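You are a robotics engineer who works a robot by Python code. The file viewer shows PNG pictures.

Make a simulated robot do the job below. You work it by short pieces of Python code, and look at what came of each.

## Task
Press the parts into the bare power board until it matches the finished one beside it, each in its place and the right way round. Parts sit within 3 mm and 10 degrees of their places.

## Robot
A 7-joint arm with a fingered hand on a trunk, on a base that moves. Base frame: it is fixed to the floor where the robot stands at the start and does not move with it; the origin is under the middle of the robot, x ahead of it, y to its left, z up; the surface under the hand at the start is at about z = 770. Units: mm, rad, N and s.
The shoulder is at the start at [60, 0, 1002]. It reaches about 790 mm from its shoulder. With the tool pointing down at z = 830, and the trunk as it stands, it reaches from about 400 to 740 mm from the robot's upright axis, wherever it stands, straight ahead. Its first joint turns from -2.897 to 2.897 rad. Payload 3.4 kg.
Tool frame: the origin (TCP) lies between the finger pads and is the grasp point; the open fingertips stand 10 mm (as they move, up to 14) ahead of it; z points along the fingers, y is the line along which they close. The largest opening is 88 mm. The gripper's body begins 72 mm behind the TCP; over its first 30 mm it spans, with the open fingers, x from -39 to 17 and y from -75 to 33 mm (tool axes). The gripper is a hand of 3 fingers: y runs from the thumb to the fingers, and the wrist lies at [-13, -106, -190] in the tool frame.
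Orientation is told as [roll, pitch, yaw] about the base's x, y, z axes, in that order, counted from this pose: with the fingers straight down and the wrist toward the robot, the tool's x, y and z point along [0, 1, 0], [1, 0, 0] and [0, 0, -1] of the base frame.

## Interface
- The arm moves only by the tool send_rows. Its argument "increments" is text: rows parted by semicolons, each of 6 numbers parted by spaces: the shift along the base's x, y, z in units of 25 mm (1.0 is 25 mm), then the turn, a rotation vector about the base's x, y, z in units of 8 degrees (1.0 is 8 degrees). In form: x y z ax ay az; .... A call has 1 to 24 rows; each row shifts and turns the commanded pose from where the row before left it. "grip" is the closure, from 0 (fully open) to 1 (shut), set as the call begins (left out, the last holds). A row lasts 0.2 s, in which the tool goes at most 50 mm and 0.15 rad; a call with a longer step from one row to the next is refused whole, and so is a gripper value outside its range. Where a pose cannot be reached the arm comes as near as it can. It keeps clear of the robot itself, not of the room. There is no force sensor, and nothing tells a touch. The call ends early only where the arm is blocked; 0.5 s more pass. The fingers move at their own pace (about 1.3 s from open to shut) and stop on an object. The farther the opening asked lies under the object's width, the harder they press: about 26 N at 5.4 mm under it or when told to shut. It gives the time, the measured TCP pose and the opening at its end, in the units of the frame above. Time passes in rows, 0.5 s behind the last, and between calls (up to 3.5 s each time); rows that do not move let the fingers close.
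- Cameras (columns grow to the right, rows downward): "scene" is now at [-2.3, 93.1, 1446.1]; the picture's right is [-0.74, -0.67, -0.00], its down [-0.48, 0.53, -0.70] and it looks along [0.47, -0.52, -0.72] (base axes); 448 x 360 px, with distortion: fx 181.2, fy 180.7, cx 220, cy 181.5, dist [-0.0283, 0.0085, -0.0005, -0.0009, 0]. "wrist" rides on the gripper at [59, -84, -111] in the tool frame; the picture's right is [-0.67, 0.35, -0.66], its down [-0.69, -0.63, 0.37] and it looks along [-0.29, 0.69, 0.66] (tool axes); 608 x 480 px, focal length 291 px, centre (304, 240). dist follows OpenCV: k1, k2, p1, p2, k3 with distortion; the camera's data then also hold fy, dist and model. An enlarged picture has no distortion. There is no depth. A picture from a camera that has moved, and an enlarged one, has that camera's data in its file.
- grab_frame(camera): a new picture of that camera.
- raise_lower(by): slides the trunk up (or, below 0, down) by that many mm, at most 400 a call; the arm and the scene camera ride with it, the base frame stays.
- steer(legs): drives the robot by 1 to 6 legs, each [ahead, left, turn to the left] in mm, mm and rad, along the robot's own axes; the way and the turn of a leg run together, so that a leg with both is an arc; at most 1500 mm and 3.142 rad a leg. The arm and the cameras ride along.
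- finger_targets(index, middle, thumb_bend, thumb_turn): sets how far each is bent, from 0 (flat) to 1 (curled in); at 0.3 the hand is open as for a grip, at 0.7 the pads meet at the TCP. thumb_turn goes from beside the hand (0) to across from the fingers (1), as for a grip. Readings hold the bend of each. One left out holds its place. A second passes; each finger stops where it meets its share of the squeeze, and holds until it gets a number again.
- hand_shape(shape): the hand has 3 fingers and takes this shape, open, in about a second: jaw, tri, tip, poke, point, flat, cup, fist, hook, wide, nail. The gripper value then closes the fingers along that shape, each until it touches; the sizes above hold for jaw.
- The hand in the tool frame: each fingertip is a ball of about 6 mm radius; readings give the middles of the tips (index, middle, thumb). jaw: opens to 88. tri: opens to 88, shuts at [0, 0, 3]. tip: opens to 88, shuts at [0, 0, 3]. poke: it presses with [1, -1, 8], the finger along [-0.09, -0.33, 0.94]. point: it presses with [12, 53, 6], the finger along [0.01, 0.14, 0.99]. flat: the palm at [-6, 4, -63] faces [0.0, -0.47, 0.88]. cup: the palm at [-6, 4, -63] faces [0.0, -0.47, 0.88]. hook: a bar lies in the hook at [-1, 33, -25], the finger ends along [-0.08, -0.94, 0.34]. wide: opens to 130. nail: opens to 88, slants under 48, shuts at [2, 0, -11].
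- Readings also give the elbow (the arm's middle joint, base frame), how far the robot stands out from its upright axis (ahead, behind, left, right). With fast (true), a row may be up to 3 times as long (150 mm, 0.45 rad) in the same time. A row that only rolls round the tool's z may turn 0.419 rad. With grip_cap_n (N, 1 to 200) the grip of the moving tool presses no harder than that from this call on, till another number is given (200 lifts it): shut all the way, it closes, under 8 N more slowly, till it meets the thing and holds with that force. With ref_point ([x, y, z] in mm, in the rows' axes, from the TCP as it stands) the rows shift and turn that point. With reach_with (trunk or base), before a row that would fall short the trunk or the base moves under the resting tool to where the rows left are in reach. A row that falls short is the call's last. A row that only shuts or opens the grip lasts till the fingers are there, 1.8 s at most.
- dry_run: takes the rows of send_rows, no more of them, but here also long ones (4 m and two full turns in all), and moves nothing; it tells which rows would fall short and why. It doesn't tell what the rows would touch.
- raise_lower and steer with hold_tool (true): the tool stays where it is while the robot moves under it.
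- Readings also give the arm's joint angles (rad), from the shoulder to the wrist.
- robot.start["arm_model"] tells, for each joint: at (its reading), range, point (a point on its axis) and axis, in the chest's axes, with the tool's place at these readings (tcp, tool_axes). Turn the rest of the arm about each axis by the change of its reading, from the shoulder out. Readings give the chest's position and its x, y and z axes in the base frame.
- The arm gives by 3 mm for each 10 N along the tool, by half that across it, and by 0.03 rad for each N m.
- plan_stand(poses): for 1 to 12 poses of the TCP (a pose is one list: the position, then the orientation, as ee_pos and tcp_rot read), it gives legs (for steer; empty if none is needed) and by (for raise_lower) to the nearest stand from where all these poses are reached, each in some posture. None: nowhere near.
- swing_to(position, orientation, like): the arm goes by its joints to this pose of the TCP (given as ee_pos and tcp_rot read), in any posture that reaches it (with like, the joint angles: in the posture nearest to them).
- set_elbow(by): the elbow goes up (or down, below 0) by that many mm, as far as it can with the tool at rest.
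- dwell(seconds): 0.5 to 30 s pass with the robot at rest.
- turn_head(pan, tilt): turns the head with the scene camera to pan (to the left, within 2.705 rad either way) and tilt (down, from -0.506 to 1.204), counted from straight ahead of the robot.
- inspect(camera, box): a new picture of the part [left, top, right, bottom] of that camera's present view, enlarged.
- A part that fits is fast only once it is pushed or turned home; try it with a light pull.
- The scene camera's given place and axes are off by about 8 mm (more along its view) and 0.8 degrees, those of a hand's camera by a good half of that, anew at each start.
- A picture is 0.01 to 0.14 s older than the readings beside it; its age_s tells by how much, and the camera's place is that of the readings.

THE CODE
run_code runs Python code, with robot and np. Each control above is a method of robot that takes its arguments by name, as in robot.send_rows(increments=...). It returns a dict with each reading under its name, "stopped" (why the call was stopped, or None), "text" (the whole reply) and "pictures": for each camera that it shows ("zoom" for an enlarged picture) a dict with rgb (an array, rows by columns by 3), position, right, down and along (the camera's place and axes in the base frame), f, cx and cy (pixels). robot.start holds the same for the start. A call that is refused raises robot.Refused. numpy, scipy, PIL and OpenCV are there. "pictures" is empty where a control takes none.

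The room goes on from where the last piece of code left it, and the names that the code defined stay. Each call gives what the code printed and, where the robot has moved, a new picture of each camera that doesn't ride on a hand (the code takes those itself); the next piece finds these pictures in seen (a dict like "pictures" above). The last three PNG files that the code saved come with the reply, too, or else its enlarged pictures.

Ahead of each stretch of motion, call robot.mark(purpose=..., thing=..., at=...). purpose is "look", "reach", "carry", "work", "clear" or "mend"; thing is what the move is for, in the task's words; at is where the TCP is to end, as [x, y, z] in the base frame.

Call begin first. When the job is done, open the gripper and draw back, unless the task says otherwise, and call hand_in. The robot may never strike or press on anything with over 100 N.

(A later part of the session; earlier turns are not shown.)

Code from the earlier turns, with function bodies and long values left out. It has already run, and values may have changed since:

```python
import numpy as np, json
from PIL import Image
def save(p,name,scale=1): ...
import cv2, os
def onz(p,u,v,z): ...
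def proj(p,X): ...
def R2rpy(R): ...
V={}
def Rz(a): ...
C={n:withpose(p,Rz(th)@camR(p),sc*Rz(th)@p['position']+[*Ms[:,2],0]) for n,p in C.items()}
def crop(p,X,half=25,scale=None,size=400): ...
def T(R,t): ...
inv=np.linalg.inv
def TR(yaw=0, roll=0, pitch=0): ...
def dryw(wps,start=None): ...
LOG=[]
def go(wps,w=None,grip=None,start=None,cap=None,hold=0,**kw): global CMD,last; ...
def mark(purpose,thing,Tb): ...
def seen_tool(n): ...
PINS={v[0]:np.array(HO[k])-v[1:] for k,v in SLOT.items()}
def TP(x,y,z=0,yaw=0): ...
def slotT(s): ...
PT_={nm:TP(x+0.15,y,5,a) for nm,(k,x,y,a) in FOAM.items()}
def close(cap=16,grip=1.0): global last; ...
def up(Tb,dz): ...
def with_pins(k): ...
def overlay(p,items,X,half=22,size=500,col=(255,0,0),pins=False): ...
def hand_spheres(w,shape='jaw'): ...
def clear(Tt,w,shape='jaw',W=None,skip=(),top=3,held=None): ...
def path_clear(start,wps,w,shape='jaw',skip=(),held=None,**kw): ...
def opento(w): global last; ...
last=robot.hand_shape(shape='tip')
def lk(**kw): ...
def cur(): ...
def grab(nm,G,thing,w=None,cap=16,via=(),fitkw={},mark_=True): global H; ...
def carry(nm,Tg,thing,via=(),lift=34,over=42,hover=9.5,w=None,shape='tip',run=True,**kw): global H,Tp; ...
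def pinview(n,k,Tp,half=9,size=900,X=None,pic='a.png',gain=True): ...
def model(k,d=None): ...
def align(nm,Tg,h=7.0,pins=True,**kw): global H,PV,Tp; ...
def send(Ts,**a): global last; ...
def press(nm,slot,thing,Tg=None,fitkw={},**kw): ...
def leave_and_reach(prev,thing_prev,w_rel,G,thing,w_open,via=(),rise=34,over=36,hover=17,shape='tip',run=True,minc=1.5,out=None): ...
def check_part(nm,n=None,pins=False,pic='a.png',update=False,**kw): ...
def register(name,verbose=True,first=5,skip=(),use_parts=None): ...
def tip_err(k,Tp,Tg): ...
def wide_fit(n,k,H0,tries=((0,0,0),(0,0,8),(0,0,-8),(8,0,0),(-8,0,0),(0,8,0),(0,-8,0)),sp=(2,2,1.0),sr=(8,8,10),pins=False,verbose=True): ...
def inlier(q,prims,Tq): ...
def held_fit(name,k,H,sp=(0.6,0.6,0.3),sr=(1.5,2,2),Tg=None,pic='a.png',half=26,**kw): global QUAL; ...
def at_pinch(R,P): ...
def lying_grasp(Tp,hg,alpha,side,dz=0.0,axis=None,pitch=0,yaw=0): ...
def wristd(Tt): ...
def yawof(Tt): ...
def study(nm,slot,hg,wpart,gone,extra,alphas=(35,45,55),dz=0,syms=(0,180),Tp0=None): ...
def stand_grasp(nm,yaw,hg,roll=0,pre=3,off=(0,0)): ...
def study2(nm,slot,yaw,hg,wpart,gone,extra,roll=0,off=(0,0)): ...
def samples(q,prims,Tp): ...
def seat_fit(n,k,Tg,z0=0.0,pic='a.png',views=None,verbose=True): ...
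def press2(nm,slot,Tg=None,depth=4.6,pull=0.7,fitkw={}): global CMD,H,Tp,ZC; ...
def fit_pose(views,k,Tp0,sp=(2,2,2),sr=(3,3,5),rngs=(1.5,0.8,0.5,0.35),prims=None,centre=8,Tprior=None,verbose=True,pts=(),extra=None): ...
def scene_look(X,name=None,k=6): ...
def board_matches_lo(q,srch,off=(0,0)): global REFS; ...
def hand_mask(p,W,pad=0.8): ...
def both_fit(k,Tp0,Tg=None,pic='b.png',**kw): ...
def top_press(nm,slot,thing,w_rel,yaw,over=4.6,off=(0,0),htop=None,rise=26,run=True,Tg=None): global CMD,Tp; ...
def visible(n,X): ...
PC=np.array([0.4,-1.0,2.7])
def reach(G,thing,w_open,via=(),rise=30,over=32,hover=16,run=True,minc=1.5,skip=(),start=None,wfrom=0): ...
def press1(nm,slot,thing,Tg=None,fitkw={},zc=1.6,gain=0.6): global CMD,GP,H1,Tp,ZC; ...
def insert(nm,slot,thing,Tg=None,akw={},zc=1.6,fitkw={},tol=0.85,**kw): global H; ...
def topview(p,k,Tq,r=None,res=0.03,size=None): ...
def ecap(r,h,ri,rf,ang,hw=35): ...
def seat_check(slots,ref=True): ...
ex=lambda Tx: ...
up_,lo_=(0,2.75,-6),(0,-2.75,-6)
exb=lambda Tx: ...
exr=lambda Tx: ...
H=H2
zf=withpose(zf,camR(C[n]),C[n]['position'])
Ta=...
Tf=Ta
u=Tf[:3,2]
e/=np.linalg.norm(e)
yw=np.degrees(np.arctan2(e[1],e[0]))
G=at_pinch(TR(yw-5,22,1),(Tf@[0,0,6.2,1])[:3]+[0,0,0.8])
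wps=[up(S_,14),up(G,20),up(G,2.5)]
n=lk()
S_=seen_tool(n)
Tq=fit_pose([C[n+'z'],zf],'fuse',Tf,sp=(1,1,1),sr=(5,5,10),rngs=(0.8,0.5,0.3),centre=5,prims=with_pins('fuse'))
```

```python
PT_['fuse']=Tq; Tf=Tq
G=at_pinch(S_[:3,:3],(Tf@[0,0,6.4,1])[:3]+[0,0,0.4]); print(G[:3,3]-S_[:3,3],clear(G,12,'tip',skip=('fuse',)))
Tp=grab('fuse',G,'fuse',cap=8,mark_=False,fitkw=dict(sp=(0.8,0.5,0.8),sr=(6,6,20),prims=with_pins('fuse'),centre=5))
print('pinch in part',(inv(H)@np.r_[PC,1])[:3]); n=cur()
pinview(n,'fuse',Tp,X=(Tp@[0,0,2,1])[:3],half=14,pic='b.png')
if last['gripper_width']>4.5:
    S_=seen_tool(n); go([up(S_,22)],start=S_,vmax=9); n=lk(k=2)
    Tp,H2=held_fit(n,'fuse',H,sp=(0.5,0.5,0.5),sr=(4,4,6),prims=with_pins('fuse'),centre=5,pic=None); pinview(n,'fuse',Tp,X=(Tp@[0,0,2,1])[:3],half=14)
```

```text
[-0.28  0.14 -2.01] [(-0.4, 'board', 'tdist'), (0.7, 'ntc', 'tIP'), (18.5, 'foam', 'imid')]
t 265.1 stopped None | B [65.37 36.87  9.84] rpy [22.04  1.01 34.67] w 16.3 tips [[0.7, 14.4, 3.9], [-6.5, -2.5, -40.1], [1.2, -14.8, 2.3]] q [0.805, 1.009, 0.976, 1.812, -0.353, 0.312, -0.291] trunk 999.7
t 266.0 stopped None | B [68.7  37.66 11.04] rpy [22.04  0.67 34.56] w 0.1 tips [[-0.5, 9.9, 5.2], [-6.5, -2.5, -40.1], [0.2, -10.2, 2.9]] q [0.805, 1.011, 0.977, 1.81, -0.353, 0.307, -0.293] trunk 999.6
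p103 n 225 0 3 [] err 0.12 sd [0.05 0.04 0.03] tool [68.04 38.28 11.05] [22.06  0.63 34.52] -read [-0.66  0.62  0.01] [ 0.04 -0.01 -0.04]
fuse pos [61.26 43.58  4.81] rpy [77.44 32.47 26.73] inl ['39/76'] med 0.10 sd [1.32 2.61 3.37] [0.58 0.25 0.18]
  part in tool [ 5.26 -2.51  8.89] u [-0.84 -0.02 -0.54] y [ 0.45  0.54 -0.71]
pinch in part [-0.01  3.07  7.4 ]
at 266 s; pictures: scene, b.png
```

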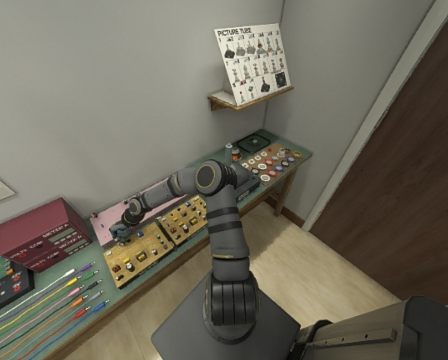

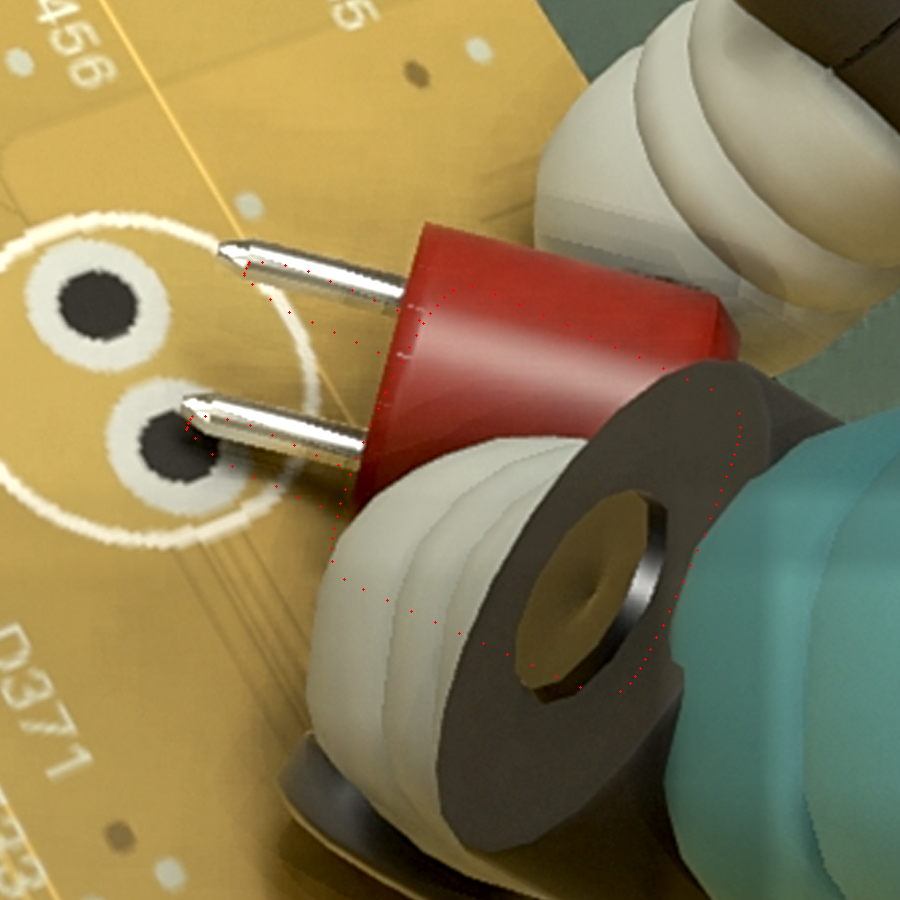

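```python
print(LOG[-1]['text']); n=lk(); S_=seen_tool(n); print(V[n]['tips'])
Tp=fit_pose([C[n+'z']],'fuse',Tf,sp=(1.5,0.5,1.5),sr=(8,8,25),rngs=(2,1.2,0.8,0.5,0.3),centre=5,prims=with_pins('fuse'))
pinview(n,'fuse',Tp,X=(Tp@[0,0,3,1])[:3],half=20)
qs=scene_look([62,42,5]); qs['Ttool']=S_; qs['tips']=V[n]['tips']; save(overlay(qs,[('fuse',Tp)],[62,42,5],half=28,size=800,pins=True),'b.png')
```

```text
clock: 265.1
ee_pos: [416.6, -66.7, 779.2]
tcp_rot: [0.385, 0.018, 0.49]
gripper_width: 16.3
shape: tip
bend: [0.61, 0.93, 0.62, 1.0]
fingertips: [[0.7, 14.4, 3.9], [-6.5, -2.5, -40.1], [1.2, -14.8, 2.3]]
joint angles: [0.805, 1.009, 0.976, 1.812, -0.353, 0.312, -0.291]
elbow: [143.6, -325.0, 1122.1]
joints allow a turn about the tool's z of: [2.793, -1.745]
trunk travel left (down, up): [-475.0, 115.0]
robot x, y, heading: [-101.7, -179.5, 0.004]
stands out: [570.0, 265.0, 270.0, 270.0]
chest position: [-98.8, -179.6, 999.7]
chest axes: [[1.0, 0.0039, 0.0005], [-0.0039, 1.0, -0.0001], [-0.0005, 0.0001, 1.0]]
head pan, tilt: [-0.84, 0.801]
p104 n 226 0 3 [] err 0.13 sd [0.05 0.04 0.03] tool [68.04 38.28 11.05] [22.06  0.63 34.52] -read [-0.66  0.62  0.01] [ 0.04 -0.01 -0.04]
[[ -0.5   9.9   5.2]
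 [ -6.5  -2.5 -40.1]
 [  0.2 -10.2   2.9]]
fuse pos [61.29 43.55  4.86] rpy [77.14 30.54 26.52] inl ['38/77'] med 0.09 sd [1.29 2.42 3.29] [0.68 0.31 0.19]
scene matches 163 err 0.049976064133526774
at 266 s; pictures: a.png, b.png
```

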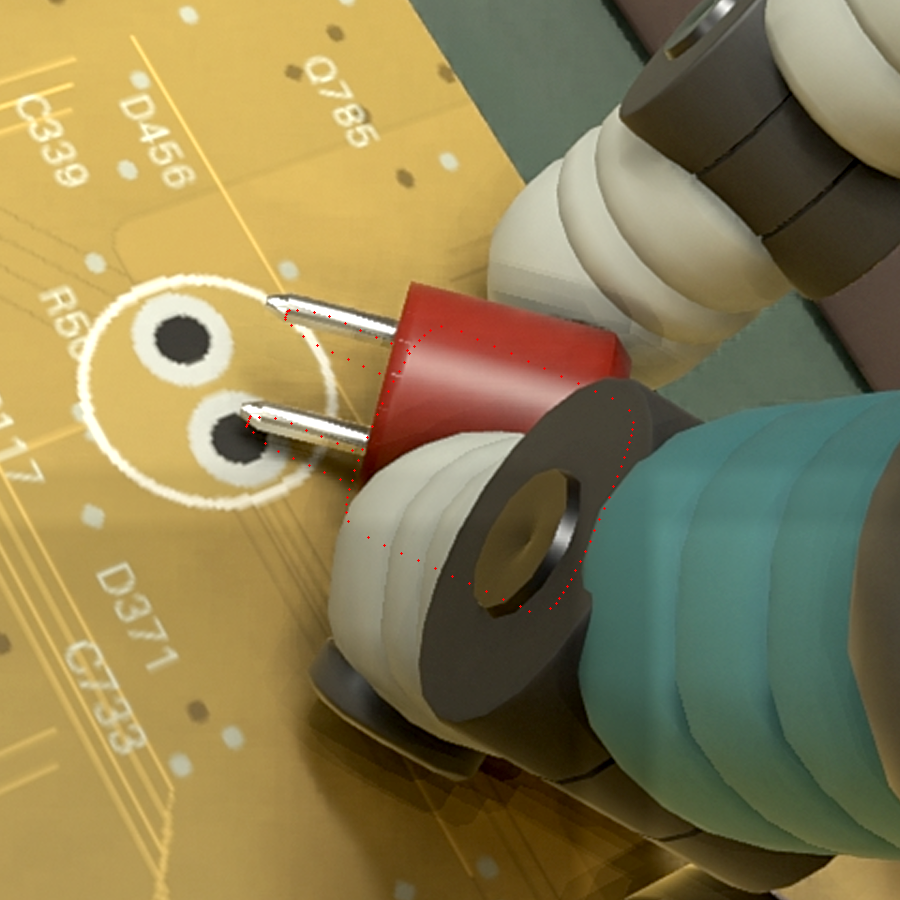

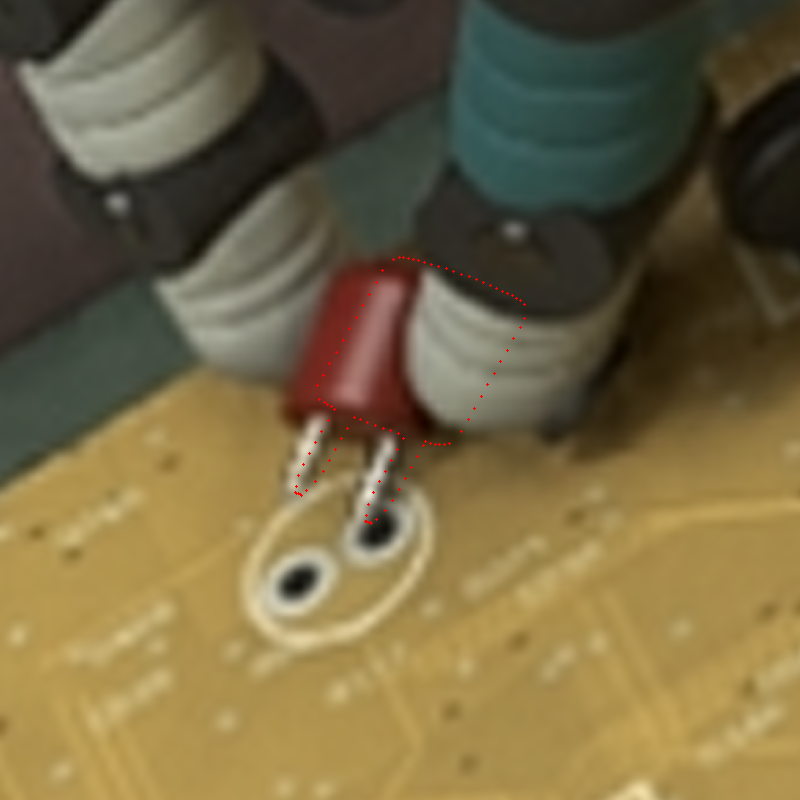

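```python
print(last['text'])
X=(Tp@[0,0,3,1])[:3]; q2=crop(C[n+'z'],X,20,size=900); q1=crop(qs,[62,42,5],28,size=800)
pts=[(q2,up_,np.array([268,301.]),0.08),(q2,lo_,np.array([243,409.]),0.08),(q2,(0,2.75,0),np.array([393,330.]),0.3),(q2,(0,-2.75,0),np.array([365,436.]),0.3)]
T0=T(Tf[:3,:3]@Rz(np.radians(-25)),Tf[:3,3]+[1.2,0.8,0.2])
Tp=fit_pose([C[n+'z'],qs],'fuse',T0,sp=(2,2,2),sr=(8,8,25),rngs=(0.8,0.5,0.3),centre=5,prims=with_pins('fuse'),pts=pts,extra=lambda Tx: exr(Tx)*0.2)
print(Tp,[(Tp@[*p,-6,1])[:3] for p in PINS['fuse']],exr(Tp)*.1)
tp=V[n]['tips']@S_[:3,:3].T+S_[:3,3]; print('tips',tp[[0,2]],'in part',(np.c_[tp,np.ones(3)]@inv(Tp).T)[[0,2],:3])
ims=[overlay(p,[('fuse',Tp)],[62,42,6],half=20,size=800,pins=True)['rgb'] for p in (qs,C[n+'z'])]
Image.fromarray(np.hstack(ims)).save('a.png')
```

```text
clock: 266.0
ee_pos: [420.0, -66.3, 780.4]
tcp_rot: [0.385, 0.012, 0.488]
gripper_width: 0.1
shape: tip
bend: [0.61, 0.93, 0.68, 1.0]
fingertips: [[-0.5, 9.9, 5.2], [-6.5, -2.5, -40.1], [0.2, -10.2, 2.9]]
joint angles: [0.805, 1.011, 0.977, 1.81, -0.353, 0.307, -0.293]
elbow: [142.9, -323.6, 1122.6]
joints allow a turn about the tool's z of: [2.793, -1.745]
trunk travel left (down, up): [-475.0, 115.0]
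robot x, y, heading: [-101.7, -179.5, 0.004]
stands out: [572.0, 265.0, 270.0, 270.0]
chest position: [-98.5, -179.5, 999.6]
chest axes: [[1.0, 0.0039, 0.0002], [-0.0039, 1.0, -0.0003], [-0.0002, 0.0003, 1.0]]
head pan, tilt: [-0.84, 0.801]
fuse pos [62.05 45.17  4.69] rpy [77.57 29.85 38.8 ] inl ['67/88', '46/91'] med 0.09 sd [0.56 1.09 1.65] [0.49 0.23 0.06]
[[ 0.68  0.24  0.7  62.05]
 [ 0.54  0.47 -0.69 45.17]
 [-0.5   0.85  0.19  4.69]
 [ 0.    0.    0.    1.  ]] [array([58.55, 50.63,  5.9 ]), array([57.2 , 48.03,  1.24])] [-0.03]
tips [[75.31 45.08  5.93]
 [58.89 33.53  8.55]] in part [[  8.3    4.25   9.51]
 [-10.38  -3.     6.6 ]]
at 266 s; pictures: a.png
```

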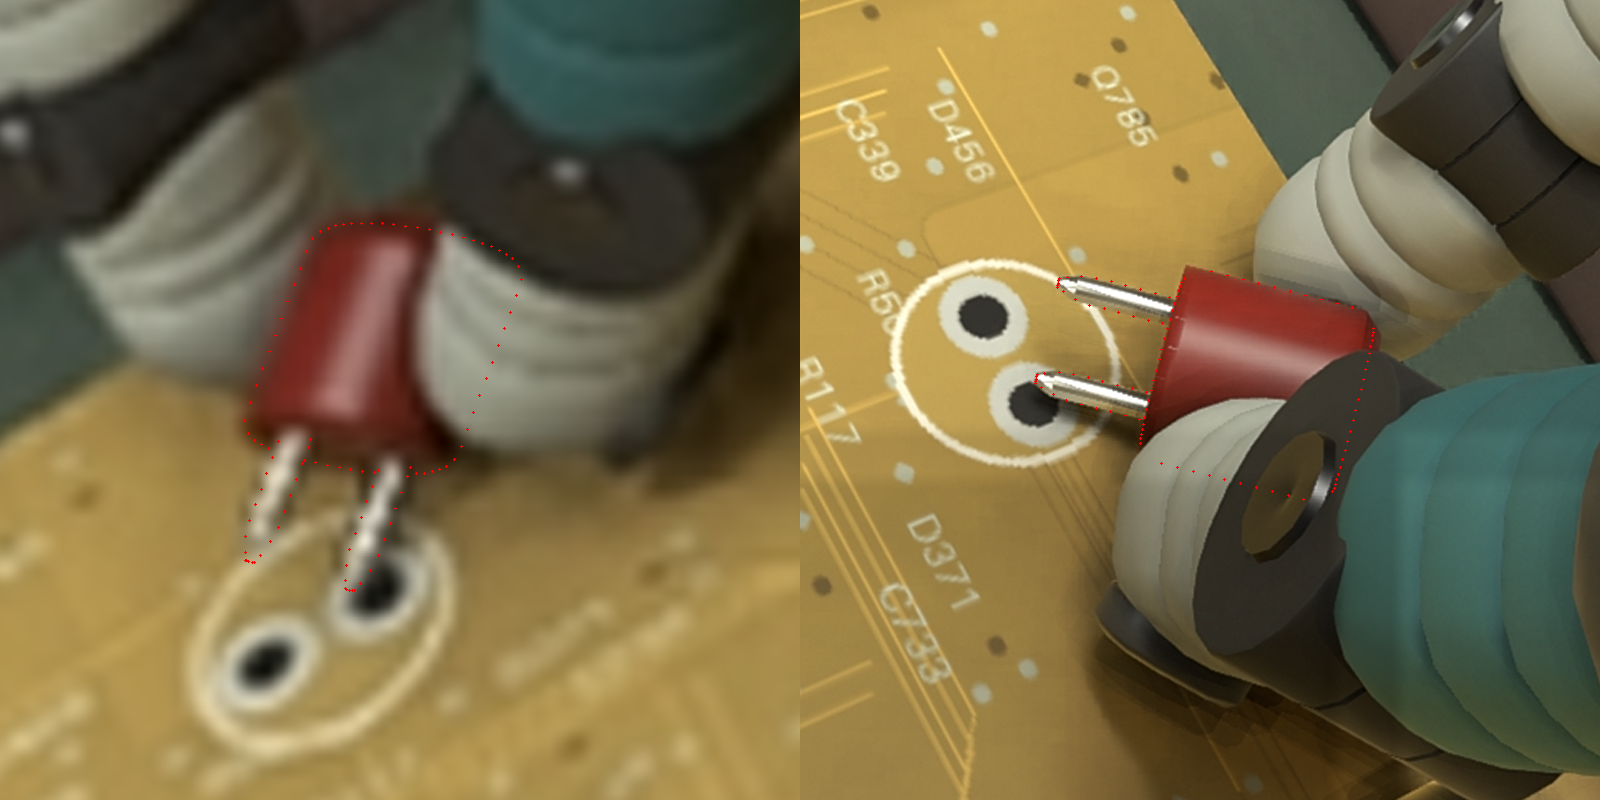

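```python
Tf=Tp; PT_['fuse']=Tf
ti,tt=np.array([0.5,8.5,3.9]),np.array([0.5,-9.5,2.0])
for yaw_,pt in((38,-2),(40,-2),(42,-2),(40,0)):
    R=TR(yaw_,21,pt); c=(Tf@[0,0,6.2,1])[:3]; p=c-R@(ti+tt)/2; p[2]+=6.6-(p+R@ti)[2]; G=T(R,p)
    print(yaw_,pt,p,[(inv(Tf)@G@np.r_[t,1])[:3] for t in(ti,tt)],(G@np.r_[tt,1])[2].round(1),clear(G,16,'tip',skip=('fuse',),top=2))
R=TR(40,21,-2); p=c-R@(ti+tt)/2; p[2]+=6.6-(p+R@ti)[2]; G=T(R,p)
Gold=at_pinch(seen_tool('p102')[:3,:3],(Tq@[0,0,6.4,1])[:3]+[0,0,0.4])
send([Gold,up(Gold,2),up(Gold,3),up(Gold,3),up(Gold,3)],grip=1-16/88); n=lk(k=2); S_=seen_tool(n)
Tp=fit_pose([C[n+'z']],'fuse',Tf,sp=(1,0.5,1),sr=(6,6,20),rngs=(1.5,0.8,0.5,0.3),centre=5,prims=with_pins('fuse'),extra=exr)
pinview(n,'fuse',Tp,X=(Tp@[0,0,3,1])[:3],half=20); print(G[:3,3]-S_[:3,3])
```

```text
38 -2 [67.61 39.91  9.78] [array([7.46, 5.05, 7.21]), array([-8.8 , -2.77,  5.69])] 7.8 [(-0.1, 'board', 'tdist'), (0.7, 'ntc', 'tIP')]
40 -2 [67.65 39.95  9.78] [array([7.45, 5.11, 6.9 ]), array([-8.79, -2.83,  6.  ])] 7.8 [(-0.1, 'board', 'tdist'), (0.1, 'ntc', 'tIP')]
42 -2 [67.68 40.    9.78] [array([7.43, 5.17, 6.59]), array([-8.77, -2.89,  6.31])] 7.8 [(-0.5, 'ntc', 'tIP'), (-0.1, 'board', 'tdist')]
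40 0 [67.72 40.02 10.06] [array([7.42, 5.12, 6.79]), array([-9.06, -2.34,  6.22])] 8.4 [(0.3, 'ntc', 'tIP'), (0.6, 'board', 'tdist')]
t 267.3 stopped None | B [65.3  36.56 11.84] rpy [21.98  1.07 34.62] w 17.0 tips [[0.6, 15.0, 4.1], [-6.5, -2.5, -40.1], [-0.5, -15.3, 2.7]] q [0.805, 1.004, 0.977, 1.813, -0.351, 0.314, -0.29] trunk 999.6
p105 n 229 0 2 [] err 0.08 sd [0.06 0.05 0.03] tool [66.35 37.93 11.79] [22.09  1.03 34.63] -read [ 1.05  1.38 -0.05] [0.11 0.03 0.01]
fuse pos [62.32 44.1   4.81] rpy [80.95 30.56 41.45] inl ['59/100'] med 0.08 sd [1.4  1.16 2.85] [0.2  0.16 0.07]
[ 1.3   2.01 -2.01]
at 267 s; pictures: scene, a.png
```

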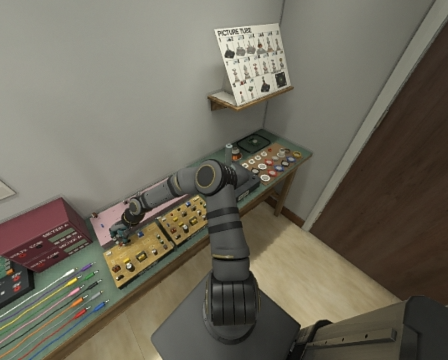

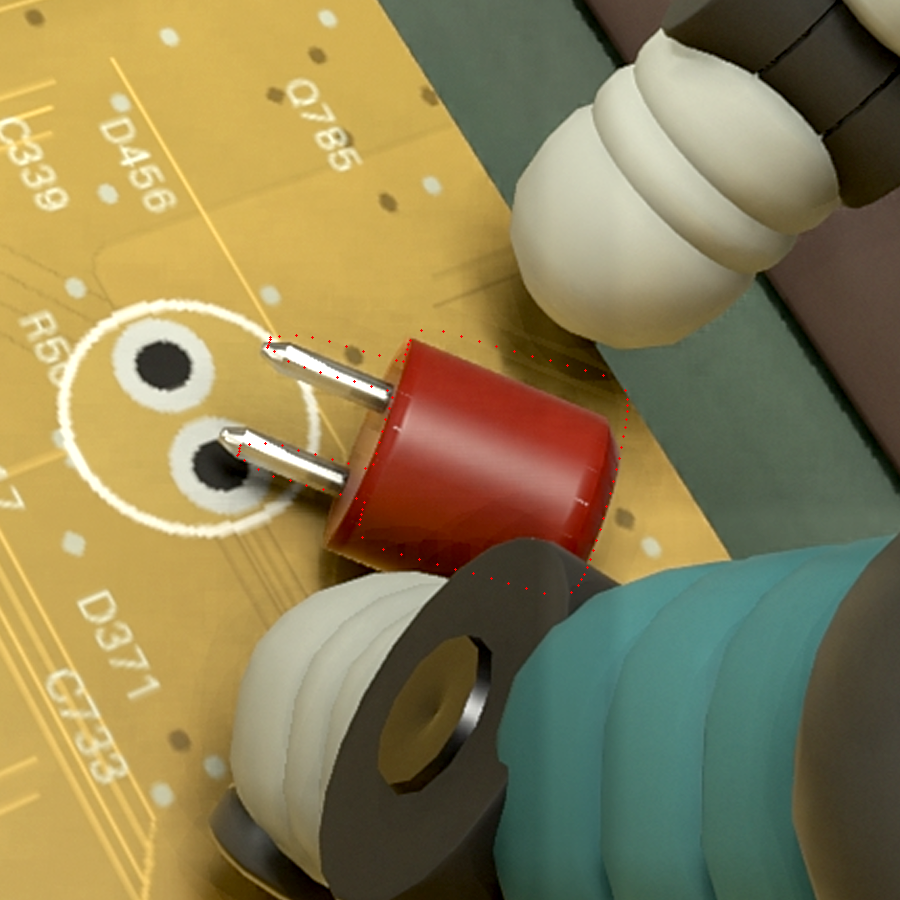

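```python
q2=crop(C[n+'z'],(Tp@[0,0,3,1])[:3],20,size=900)
pts=[(q2,up_,np.array([263,347.]),0.08),(q2,lo_,np.array([220,434.]),0.08),(q2,(0,2.75,0),np.array([390,398.]),0.12),(q2,(0,-2.75,0),np.array([344,480.]),0.12)]
Tp=fit_pose([C[n+'z']],'fuse',Tp,sp=(2,2,2),sr=(15,15,25),rngs=(0.8,0.5,0.3),centre=5,prims=with_pins('fuse'),pts=pts,extra=exr); print(Tp)
pinview(n,'fuse',Tp,X=(Tp@[0,0,3,1])[:3],half=20)
Tf=Tp; PT_['fuse']=Tf; u=Tf[:3,2]; e=np.cross([0,0,1],u); yw=np.degrees(np.arctan2(e[1],e[0])); print(yw)
for yaw_,roll,pt in((yw,22,-2),(yw-3,22,-2),(yw-3,28,-2),(yw,28,-3)):
    R=TR(yaw_,roll,pt); c=(Tf@[0,0,6.0,1])[:3]; p=c-R@(ti+tt)/2; p[2]+=6.5-(p+R@ti)[2]; G=T(R,p); P=slotT('fuse')@inv(Tf)@G
    print(yaw_,roll,pt,p,[(inv(Tf)@G@np.r_[t,1])[:3] for t in(ti,tt)],(G@np.r_[tt,1])[2].round(1),clear(G,16,'tip',skip=('fuse',),top=2))
    print('    place',yawof(P),np.degrees(R2rpy(P[:3,:3])),clear(up(P,2),10,'tip',skip=('fuse',),top=4))
```

```text
fuse pos [61.19 43.95  4.97] rpy [91.03 15.87 44.23] inl ['84/95'] med 0.03 sd [0.75 0.98 1.02] [0.13 0.09 0.04]
[[ 0.69  0.21  0.69 61.19]
 [ 0.67  0.18 -0.72 43.95]
 [-0.27  0.96 -0.02  4.97]
 [ 0.    0.    0.    1.  ]]
43.947567670585315
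43.947567670585315 22 -2 [66.73 38.77  9.65] [array([8.24, 4.04, 5.73]), array([-9.45,  0.24,  6.19])] 7.7 [(-1.8, 'ntc', 'tIP'), (-0.2, 'board', 'tdist')]
    place 18 [-69.01  -0.72  17.74] [(-7.4, 'leads', 'cam'), (1.4, 'board', 'tdist'), (3.6, 'bench', 'cam'), (4.3, 'conn2', 'iprox')]
40.947567670585315 22 -2 [66.68 38.7   9.65] [array([8.24, 4.04, 6.21]), array([-9.45,  0.23,  5.72])] 7.7 [(-0.9, 'ntc', 'tIP'), (-0.2, 'board', 'tdist')]
    place 18 [-69.11  -3.71  17.8 ] [(-12.2, 'leads', 'cam'), (-1.2, 'bench', 'cam'), (0.8, 'board', 'tdist'), (4.5, 'conn2', 'iprox')]
40.947567670585315 28 -2 [66.85 38.51  9.44] [array([8.24, 4.04, 6.15]), array([-9.44,  0.18,  5.78])] 7.6 [(-1.7, 'ntc', 'tIP'), (-0.3, 'board', 'tdist')]
    place 18 [-63.1   -3.91  17.71] [(0.8, 'board', 'tdist'), (1.0, 'leads', 'cam'), (6.4, 'conn2', 'imid'), (10.4, 'choke', 'thenar')]
43.947567670585315 28 -3 [66.87 38.55  9.31] [array([8.25, 4.04, 5.75]), array([-9.37, -0.09,  6.18])] 7.3 [(-2.8, 'ntc', 'tIP'), (-0.7, 'board', 'tdist')]
    place 19 [-63.03  -1.36  18.55] [(1.3, 'board', 'tdist'), (5.1, 'leads', 'cam'), (6.0, 'conn2', 'imid'), (11.6, 'choke', 'thenar')]
at 267 s; pictures: a.png
```

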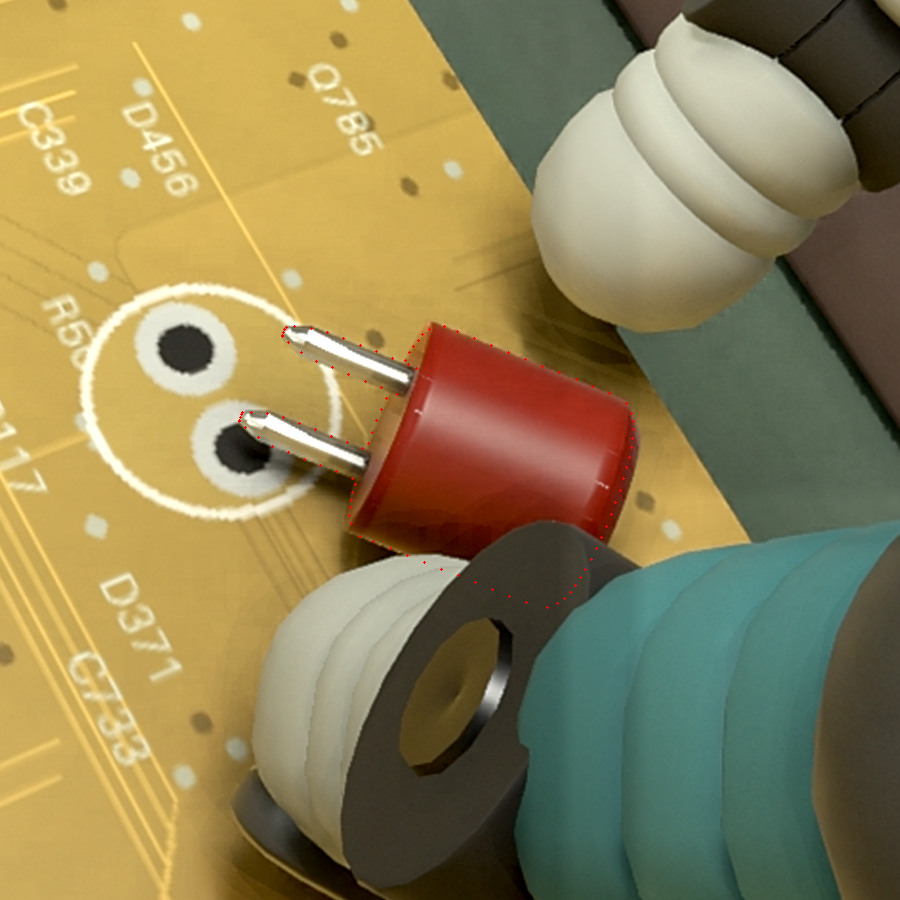

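```python
def fuse_grasp(Tf,yaw_,roll,pt,hg,zi=6.6,z0=0):
    R=TR(yaw_,roll,pt); c=(Tf@[0,0,hg,1])[:3]; p=c-R@(ti+tt)/2; p[2]+=z0+zi-(p+R@ti)[2]; return T(R,p)
G=fuse_grasp(Tf,38,22,-1,5.3); c=(Tf@[0,0,5.3,1])[:3]
M=T(np.eye(3),c+[-5,4,0])@TP(0,0,0,-20)@T(np.eye(3),-c); T2=M@Tf; u2=T2[:3,2]; yw2=np.degrees(np.arctan2(u2[0],-u2[1]))
G2=fuse_grasp(T2,yw2,45,-2,6.2); P=slotT('fuse')@inv(T2)@G2
print(clear(G,16,'tip',skip=('fuse',)),clear(M@G,17,'tip',skip=('fuse',)),yw2,clear(G2,18,'tip',skip=('fuse',)),wristd(G2),'place',np.degrees(R2rpy(P[:3,:3])),clear(up(P,2),14,'tip',skip=('fuse',)))
mark('mend','fuse',M@G)
go([G],start=seen_tool(cur()),nmin=3); close(5); n=lk(k=2); S_=seen_tool(n); print(V[n]['tips'],S_[:3,3]-G[:3,3])
pinview(n,'fuse',Tf,X=(Tf@[0,0,3,1])[:3],half=20)
```

```text
[(0.2, 'board', 'tdist'), (0.8, 'ntc', 'tIP'), (19.7, 'foam', 'imid')] [(0.2, 'board', 'tdist'), (13.8, 'ntc', 'tIP'), (21.6, 'foam', 'imid')] 23.947567670585315 [(-0.4, 'board', 'tdist'), (7.7, 'ntc', 'tprox'), (12.8, 'foam', 'mcurl')] 402 place [-46.01  -1.39  17.31] [(1.4, 'board', 'tdist'), (11.6, 'conn2', 'imid'), (22.1, 'choke', 'tMCP')]
t 268.6 stopped None | B [67.77 37.85 12.14] rpy [21.92 -0.82 37.48] w 15.8 tips [[0.3, 14.8, 4.1], [-6.5, -2.5, -40.1], [-0.5, -15.3, 2.7]] q [0.836, 1.054, 1.014, 1.801, -0.372, 0.333, -0.36] trunk 999.6
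t 270.1 stopped None | B [66.13 38.97 12.84] rpy [22.15 -0.94 37.6 ] w 0.1 tips [[1.2, 6.2, 4.4], [-7.2, -2.7, -44.0], [0.8, -9.4, 3.6]] q [0.836, 1.056, 1.016, 1.799, -0.372, 0.333, -0.36] trunk 999.6
p106 n 231 0 2 [] err 0.09 sd [0.05 0.05 0.03] tool [66.96 38.96 11.97] [22.06 -0.97 37.61] -read [ 0.83 -0.01 -0.87] [-0.05 -0.08  0.01]
[[  1.2   6.2   4.4]
 [ -7.2  -2.7 -44. ]
 [  0.8  -9.4   3.6]] [ 0.77 -0.22  2.08]
at 270 s; pictures: scene, a.png
```

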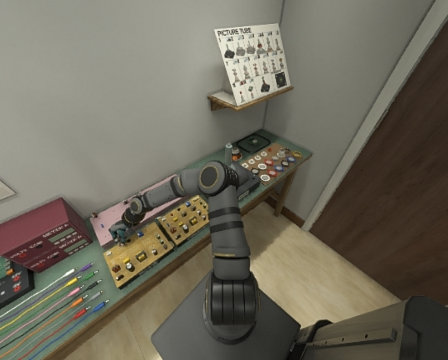

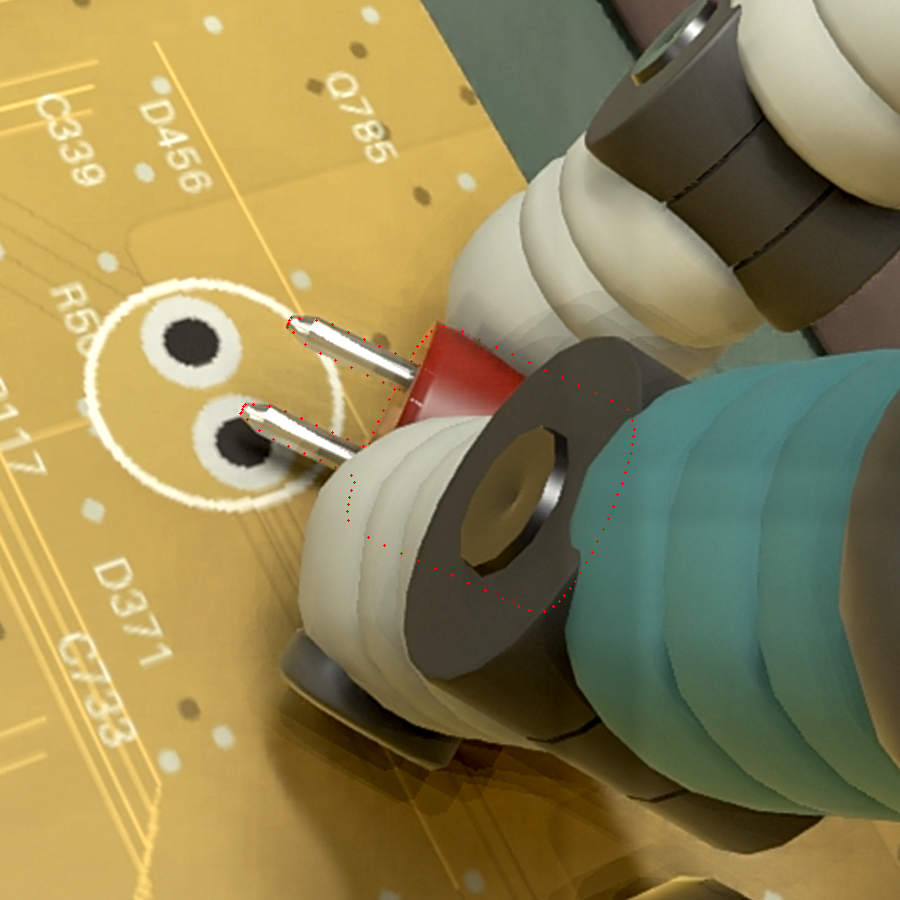

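```python
q2=crop(C[n+'z'],(Tf@[0,0,3,1])[:3],20,size=900); Si=inv(S_)
for uv in ((283,668),(300,631),(445,765),(460,740)):
    print(uv,[ (z,(Si@np.r_[onz(q2,*uv,z),1])[:3].round(1).tolist()) for z in (0,2,4,8,12)])
qs=scene_look([58,30,5]); qs['Ttool']=S_; qs['tips']=V[n]['tips']
q1=crop(qs,[58,30,8],25,size=900)
Pp,Rr,Nn=hand_spheres(4,'tip'); Pw=Pp@S_[:3,:3].T+S_[:3,3]
im=q1['rgb'].copy()
for p,r,nn_ in zip(Pw,Rr,Nn):
    if nn_ in('ttip','tIP','itip'):
        u_,v_=proj(q1,p); cv2.circle(im,(int(u_),int(v_)),int(r*q1['f']/((p-q1['position'])@q1['along'])),(255,0,0),1)
Image.fromarray(im).save('a.png')
save(crop(C[n],[55,28,10],30,size=900),'b.png')
```

```text
(283, 668) [(0, [1.5, -12.1, 13.3]), (2, [2.3, -13.3, 11.5]), (4, [3.2, -14.4, 9.6]), (8, [4.8, -16.8, 5.9]), (12, [6.5, -19.1, 2.3])]
(300, 631) [(0, [1.5, -10.1, 13.4]), (2, [2.4, -11.3, 11.5]), (4, [3.2, -12.5, 9.7]), (8, [4.9, -14.9, 6.0]), (12, [6.6, -17.3, 2.3])]
(445, 765) [(0, [-6.1, -12.4, 10.2]), (2, [-5.1, -13.5, 8.4]), (4, [-4.2, -14.7, 6.6]), (8, [-2.2, -17.0, 3.1]), (12, [-0.3, -19.3, -0.5])]
(460, 740) [(0, [-6.2, -10.9, 10.2]), (2, [-5.2, -12.1, 8.4]), (4, [-4.3, -13.3, 6.6]), (8, [-2.4, -15.7, 3.0]), (12, [-0.4, -18.0, -0.5])]
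scene matches 178 err 0.05154474951164542
at 270 s; pictures: a.png, b.png
```

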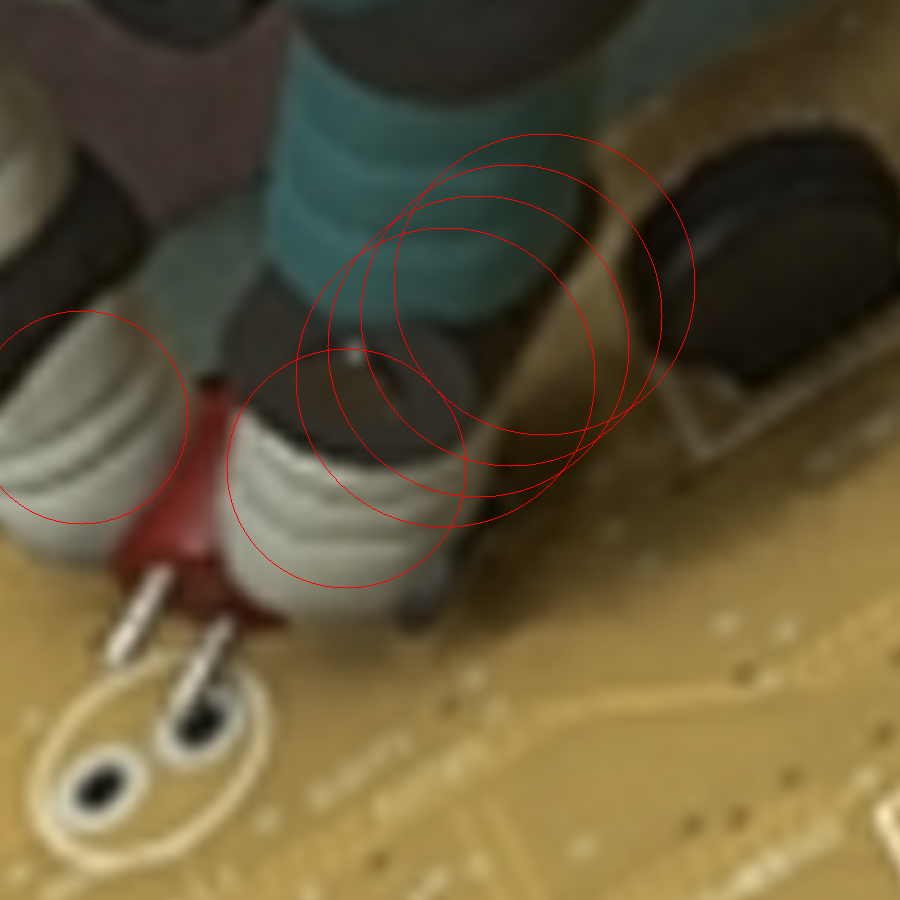

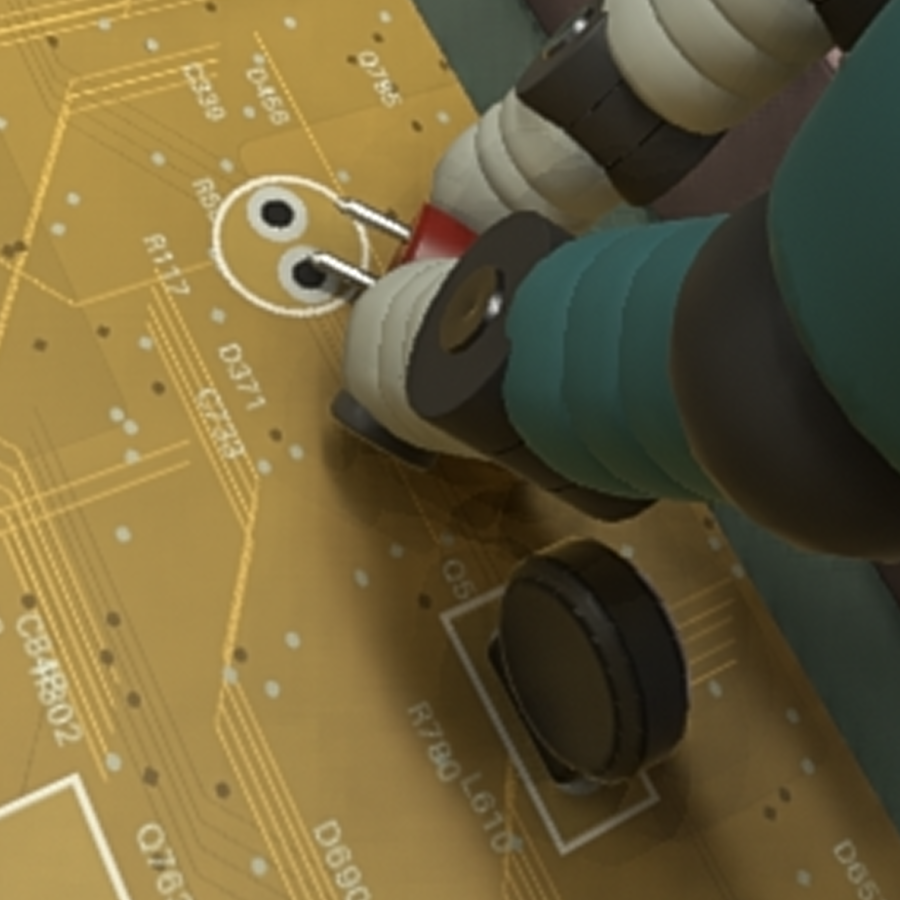

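```python
_hs0=hand_spheres if '_hs0' not in globals() else _hs0
def hand_spheres(w,shape='jaw'):
    P,R,N=_hs0(w,shape); y=-w/2-6.5-3.8
    A=np.array([[x,y,10.2] for x in(-3.2,0,3.6)]); return np.vstack([P,A]),np.r_[R,[0.8]*3],list(N)+['nail']*3
print(clear(S_,4,'tip',skip=('fuse',)))
Gc=G.copy(); a1=up(Gc,3.6); a2=up(M@Gc,3.6); a3=up(M@Gc,2.0)
mark('mend','fuse',a3); go([a1,a2,a3],start=Gc,vmax=9,wmax=0.09,blend=1.5); opento(18); n=lk(); S_=seen_tool(n)
T2=M@Tf; Tp=fit_pose([C[n+'z']],'fuse',T2,sp=(2,0.5,2),sr=(8,10,25),rngs=(2,1.2,0.8,0.5,0.3),centre=5,prims=with_pins('fuse'),extra=exb)
pinview(n,'fuse',Tp,X=(Tp@[0,0,3,1])[:3],half=20); print(Tp)
```

```text
[(0.3, 'board', 'nail'), (2.2, 'ntc', 'tIP'), (21.8, 'foam', 'imid')]
t 271.9 stopped None | B [60.55 41.95 13.54] rpy [22.16 -1.06 17.77] w 0.1 tips [[0.4, 4.9, 4.4], [-6.5, -3.7, -45.9], [0.1, -9.6, 3.4]] q [0.679, 0.775, 0.808, 2.016, -0.197, -0.03, -0.056] trunk 999.6
t 273.6 stopped None | B [62.12 42.33 13.34] rpy [22.16 -0.89 17.77] w 19.6 tips [[0.2, 15.0, 2.4], [-7.2, -2.9, -41.0], [0.0, -16.0, 2.7]] q [0.675, 0.777, 0.805, 2.016, -0.197, -0.03, -0.058] trunk 999.6
p107 n 209 0 3 [] err 0.14 sd [0.04 0.04 0.03] tool [60.87 42.69 12.05] [22.18 -0.93 17.81] -read [-1.25  0.36 -1.28] [ 0.03 -0.04  0.04]
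fuse pos [56.38 48.56  4.95] rpy [89.91  2.53 18.55] inl ['58/87'] med 0.09 sd [0.65 0.85 1.56] [0.1  0.05 0.08]
[[ 0.95  0.04  0.32 56.38]
 [ 0.32  0.02 -0.95 48.56]
 [-0.04  1.    0.    4.95]
 [ 0.    0.    0.    1.  ]]
at 274 s; pictures: scene, a.png
```

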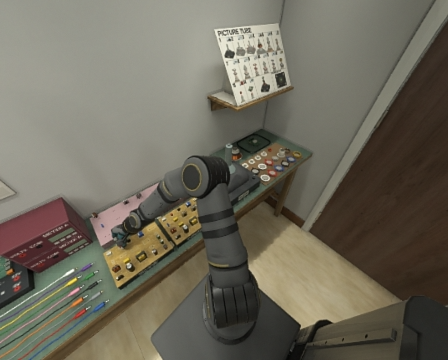

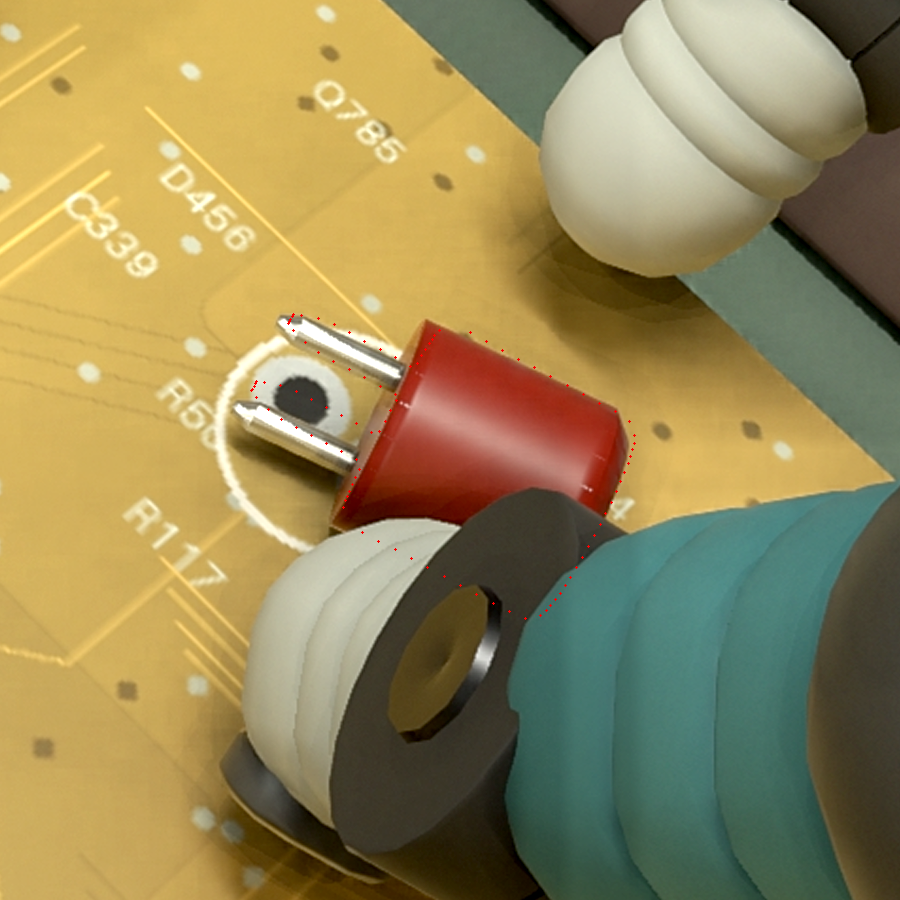

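```python
q2=crop(C[n+'z'],(Tp@[0,0,3,1])[:3],20,size=900)
pts=[(q2,up_,np.array([277,320.]),0.08),(q2,lo_,np.array([233,406.]),0.08),(q2,(0,2.75,0),np.array([402,376.]),0.12),(q2,(0,-2.75,0),np.array([352,462.]),0.12)]
Tp=fit_pose([C[n+'z']],'fuse',Tp,sp=(2,2,2),sr=(15,15,25),rngs=(0.8,0.5,0.3),centre=5,prims=with_pins('fuse'),pts=pts,extra=exb); print(Tp)
pinview(n,'fuse',Tp,X=(Tp@[0,0,3,1])[:3],half=20)
Tf=Tp; PT_['fuse']=Tf; u=Tf[:3,2]; yw=np.degrees(np.arctan2(u[0],-u[1])); print(yw)
def low_grasp(Tf,yaw_,roll,pt,hg,z0=0,gap=0.15,wc=6,zi=6.2):
    a=wc/2; ti=np.array([0.6,a+5.5,3.9]); tt=np.array([0.6,-a-6.5,2.2])
    R=TR(yaw_,roll,pt); c=(Tf@[0,0,hg,1])[:3]; p=c-R@(ti+tt)/2
    nl=min((p+R@np.array([x,tt[1]-3.8,10.2]))[2] for x in(-3.2,3.6))-0.8-z0-gap; il=(p+R@ti)[2]-zi-z0-gap; p[2]-=min(0,nl,il); G=T(R,p)
    print('  roll',roll,'pitch',pt,'index z %.1f thumb z %.1f'%((p+R@ti)[2]-z0,(p+R@tt)[2]-z0),'in part',[(inv(Tf)@G@np.r_[t,1])[:3].round(1).tolist() for t in(ti,tt)])
    return G
for roll in (45,55,62):
  for pt in (0,3):
    G=low_grasp(Tf,yw,roll,pt,6.8); P=slotT('fuse')@inv(Tf)@G
    print(clear(G,18,'tip',skip=('fuse','board'),top=3),wristd(G),'place',np.degrees(R2rpy(P[:3,:3])),clear(up(P,3.8),14,'tip',skip=('fuse',),top=2))
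```

```text
fuse pos [55.74 48.86  4.98] rpy [90.2  15.86 22.91] inl ['72/87'] med 0.03 sd [0.5  0.75 1.1 ] [0.08 0.05 0.04]
[[ 0.89  0.25  0.39 55.74]
 [ 0.37  0.1  -0.92 48.86]
 [-0.27  0.96 -0.    4.98]
 [ 0.    0.    0.    1.  ]]
22.85286840860969
  roll 45 pitch 0 index z 8.1 thumb z 9.3 in part [[7.8, 5.5, 6.2], [-9.8, 1.7, 7.4]]
[(9.3, 'ntc', 'tIP'), (14.4, 'foam', 'mcurl'), (21.7, 'relay', 'thenar')] 403 place [-45.19   0.    15.86] [(2.6, 'board', 'nail'), (12.6, 'conn2', 'imid')]
  roll 45 pitch 3 index z 7.3 thumb z 9.1 in part [[8.0, 4.7, 5.9], [-9.7, 1.6, 7.7]]
[(8.4, 'ntc', 'tIP'), (12.4, 'foam', 'mcurl'), (22.2, 'relay', 'thenar')] 413 place [-45.23   2.11  13.73] [(3.2, 'board', 'nail'), (13.7, 'conn2', 'imid')]
  roll 55 pitch 0 index z 7.7 thumb z 8.7 in part [[7.9, 5.1, 6.1], [-9.7, 1.1, 7.5]]
[(6.6, 'ntc', 'mcurl'), (7.7, 'relay', 'adapter'), (8.7, 'foam', 'mcurl')] 418 place [-35.19   0.    15.86] [(2.2, 'board', 'nail'), (15.7, 'conn2', 'imid')]
  roll 55 pitch 3 index z 7.0 thumb z 8.5 in part [[8.0, 4.4, 5.7], [-9.6, 1.0, 7.9]]
[(5.9, 'ntc', 'tprox'), (7.1, 'foam', 'mcurl'), (8.7, 'relay', 'adapter')] 428 place [-35.23   2.45  14.13] [(2.9, 'board', 'nail'), (16.5, 'conn2', 'imid')]
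  roll 62 pitch 0 index z 7.3 thumb z 8.1 in part [[8.0, 4.7, 6.0], [-9.5, 0.5, 7.5]]
[(-2.5, 'relay', 'adapter'), (5.3, 'foam', 'mcurl'), (5.4, 'ntc', 'mcurl')] 430 place [-28.19   0.    15.86] [(2.1, 'board', 'nail'), (17.9, 'conn2', 'imid')]
  roll 62 pitch 3 index z 6.7 thumb z 8.0 in part [[8.1, 4.1, 5.6], [-9.4, 0.5, 8.0]]
[(-1.1, 'relay', 'adapter'), (3.9, 'foam', 'mcurl'), (4.1, 'ntc', 'tprox')] 440 place [-28.22   2.64  14.44] [(2.9, 'board', 'nail'), (18.5, 'conn2', 'imid')]
at 274 s; pictures: a.png
```

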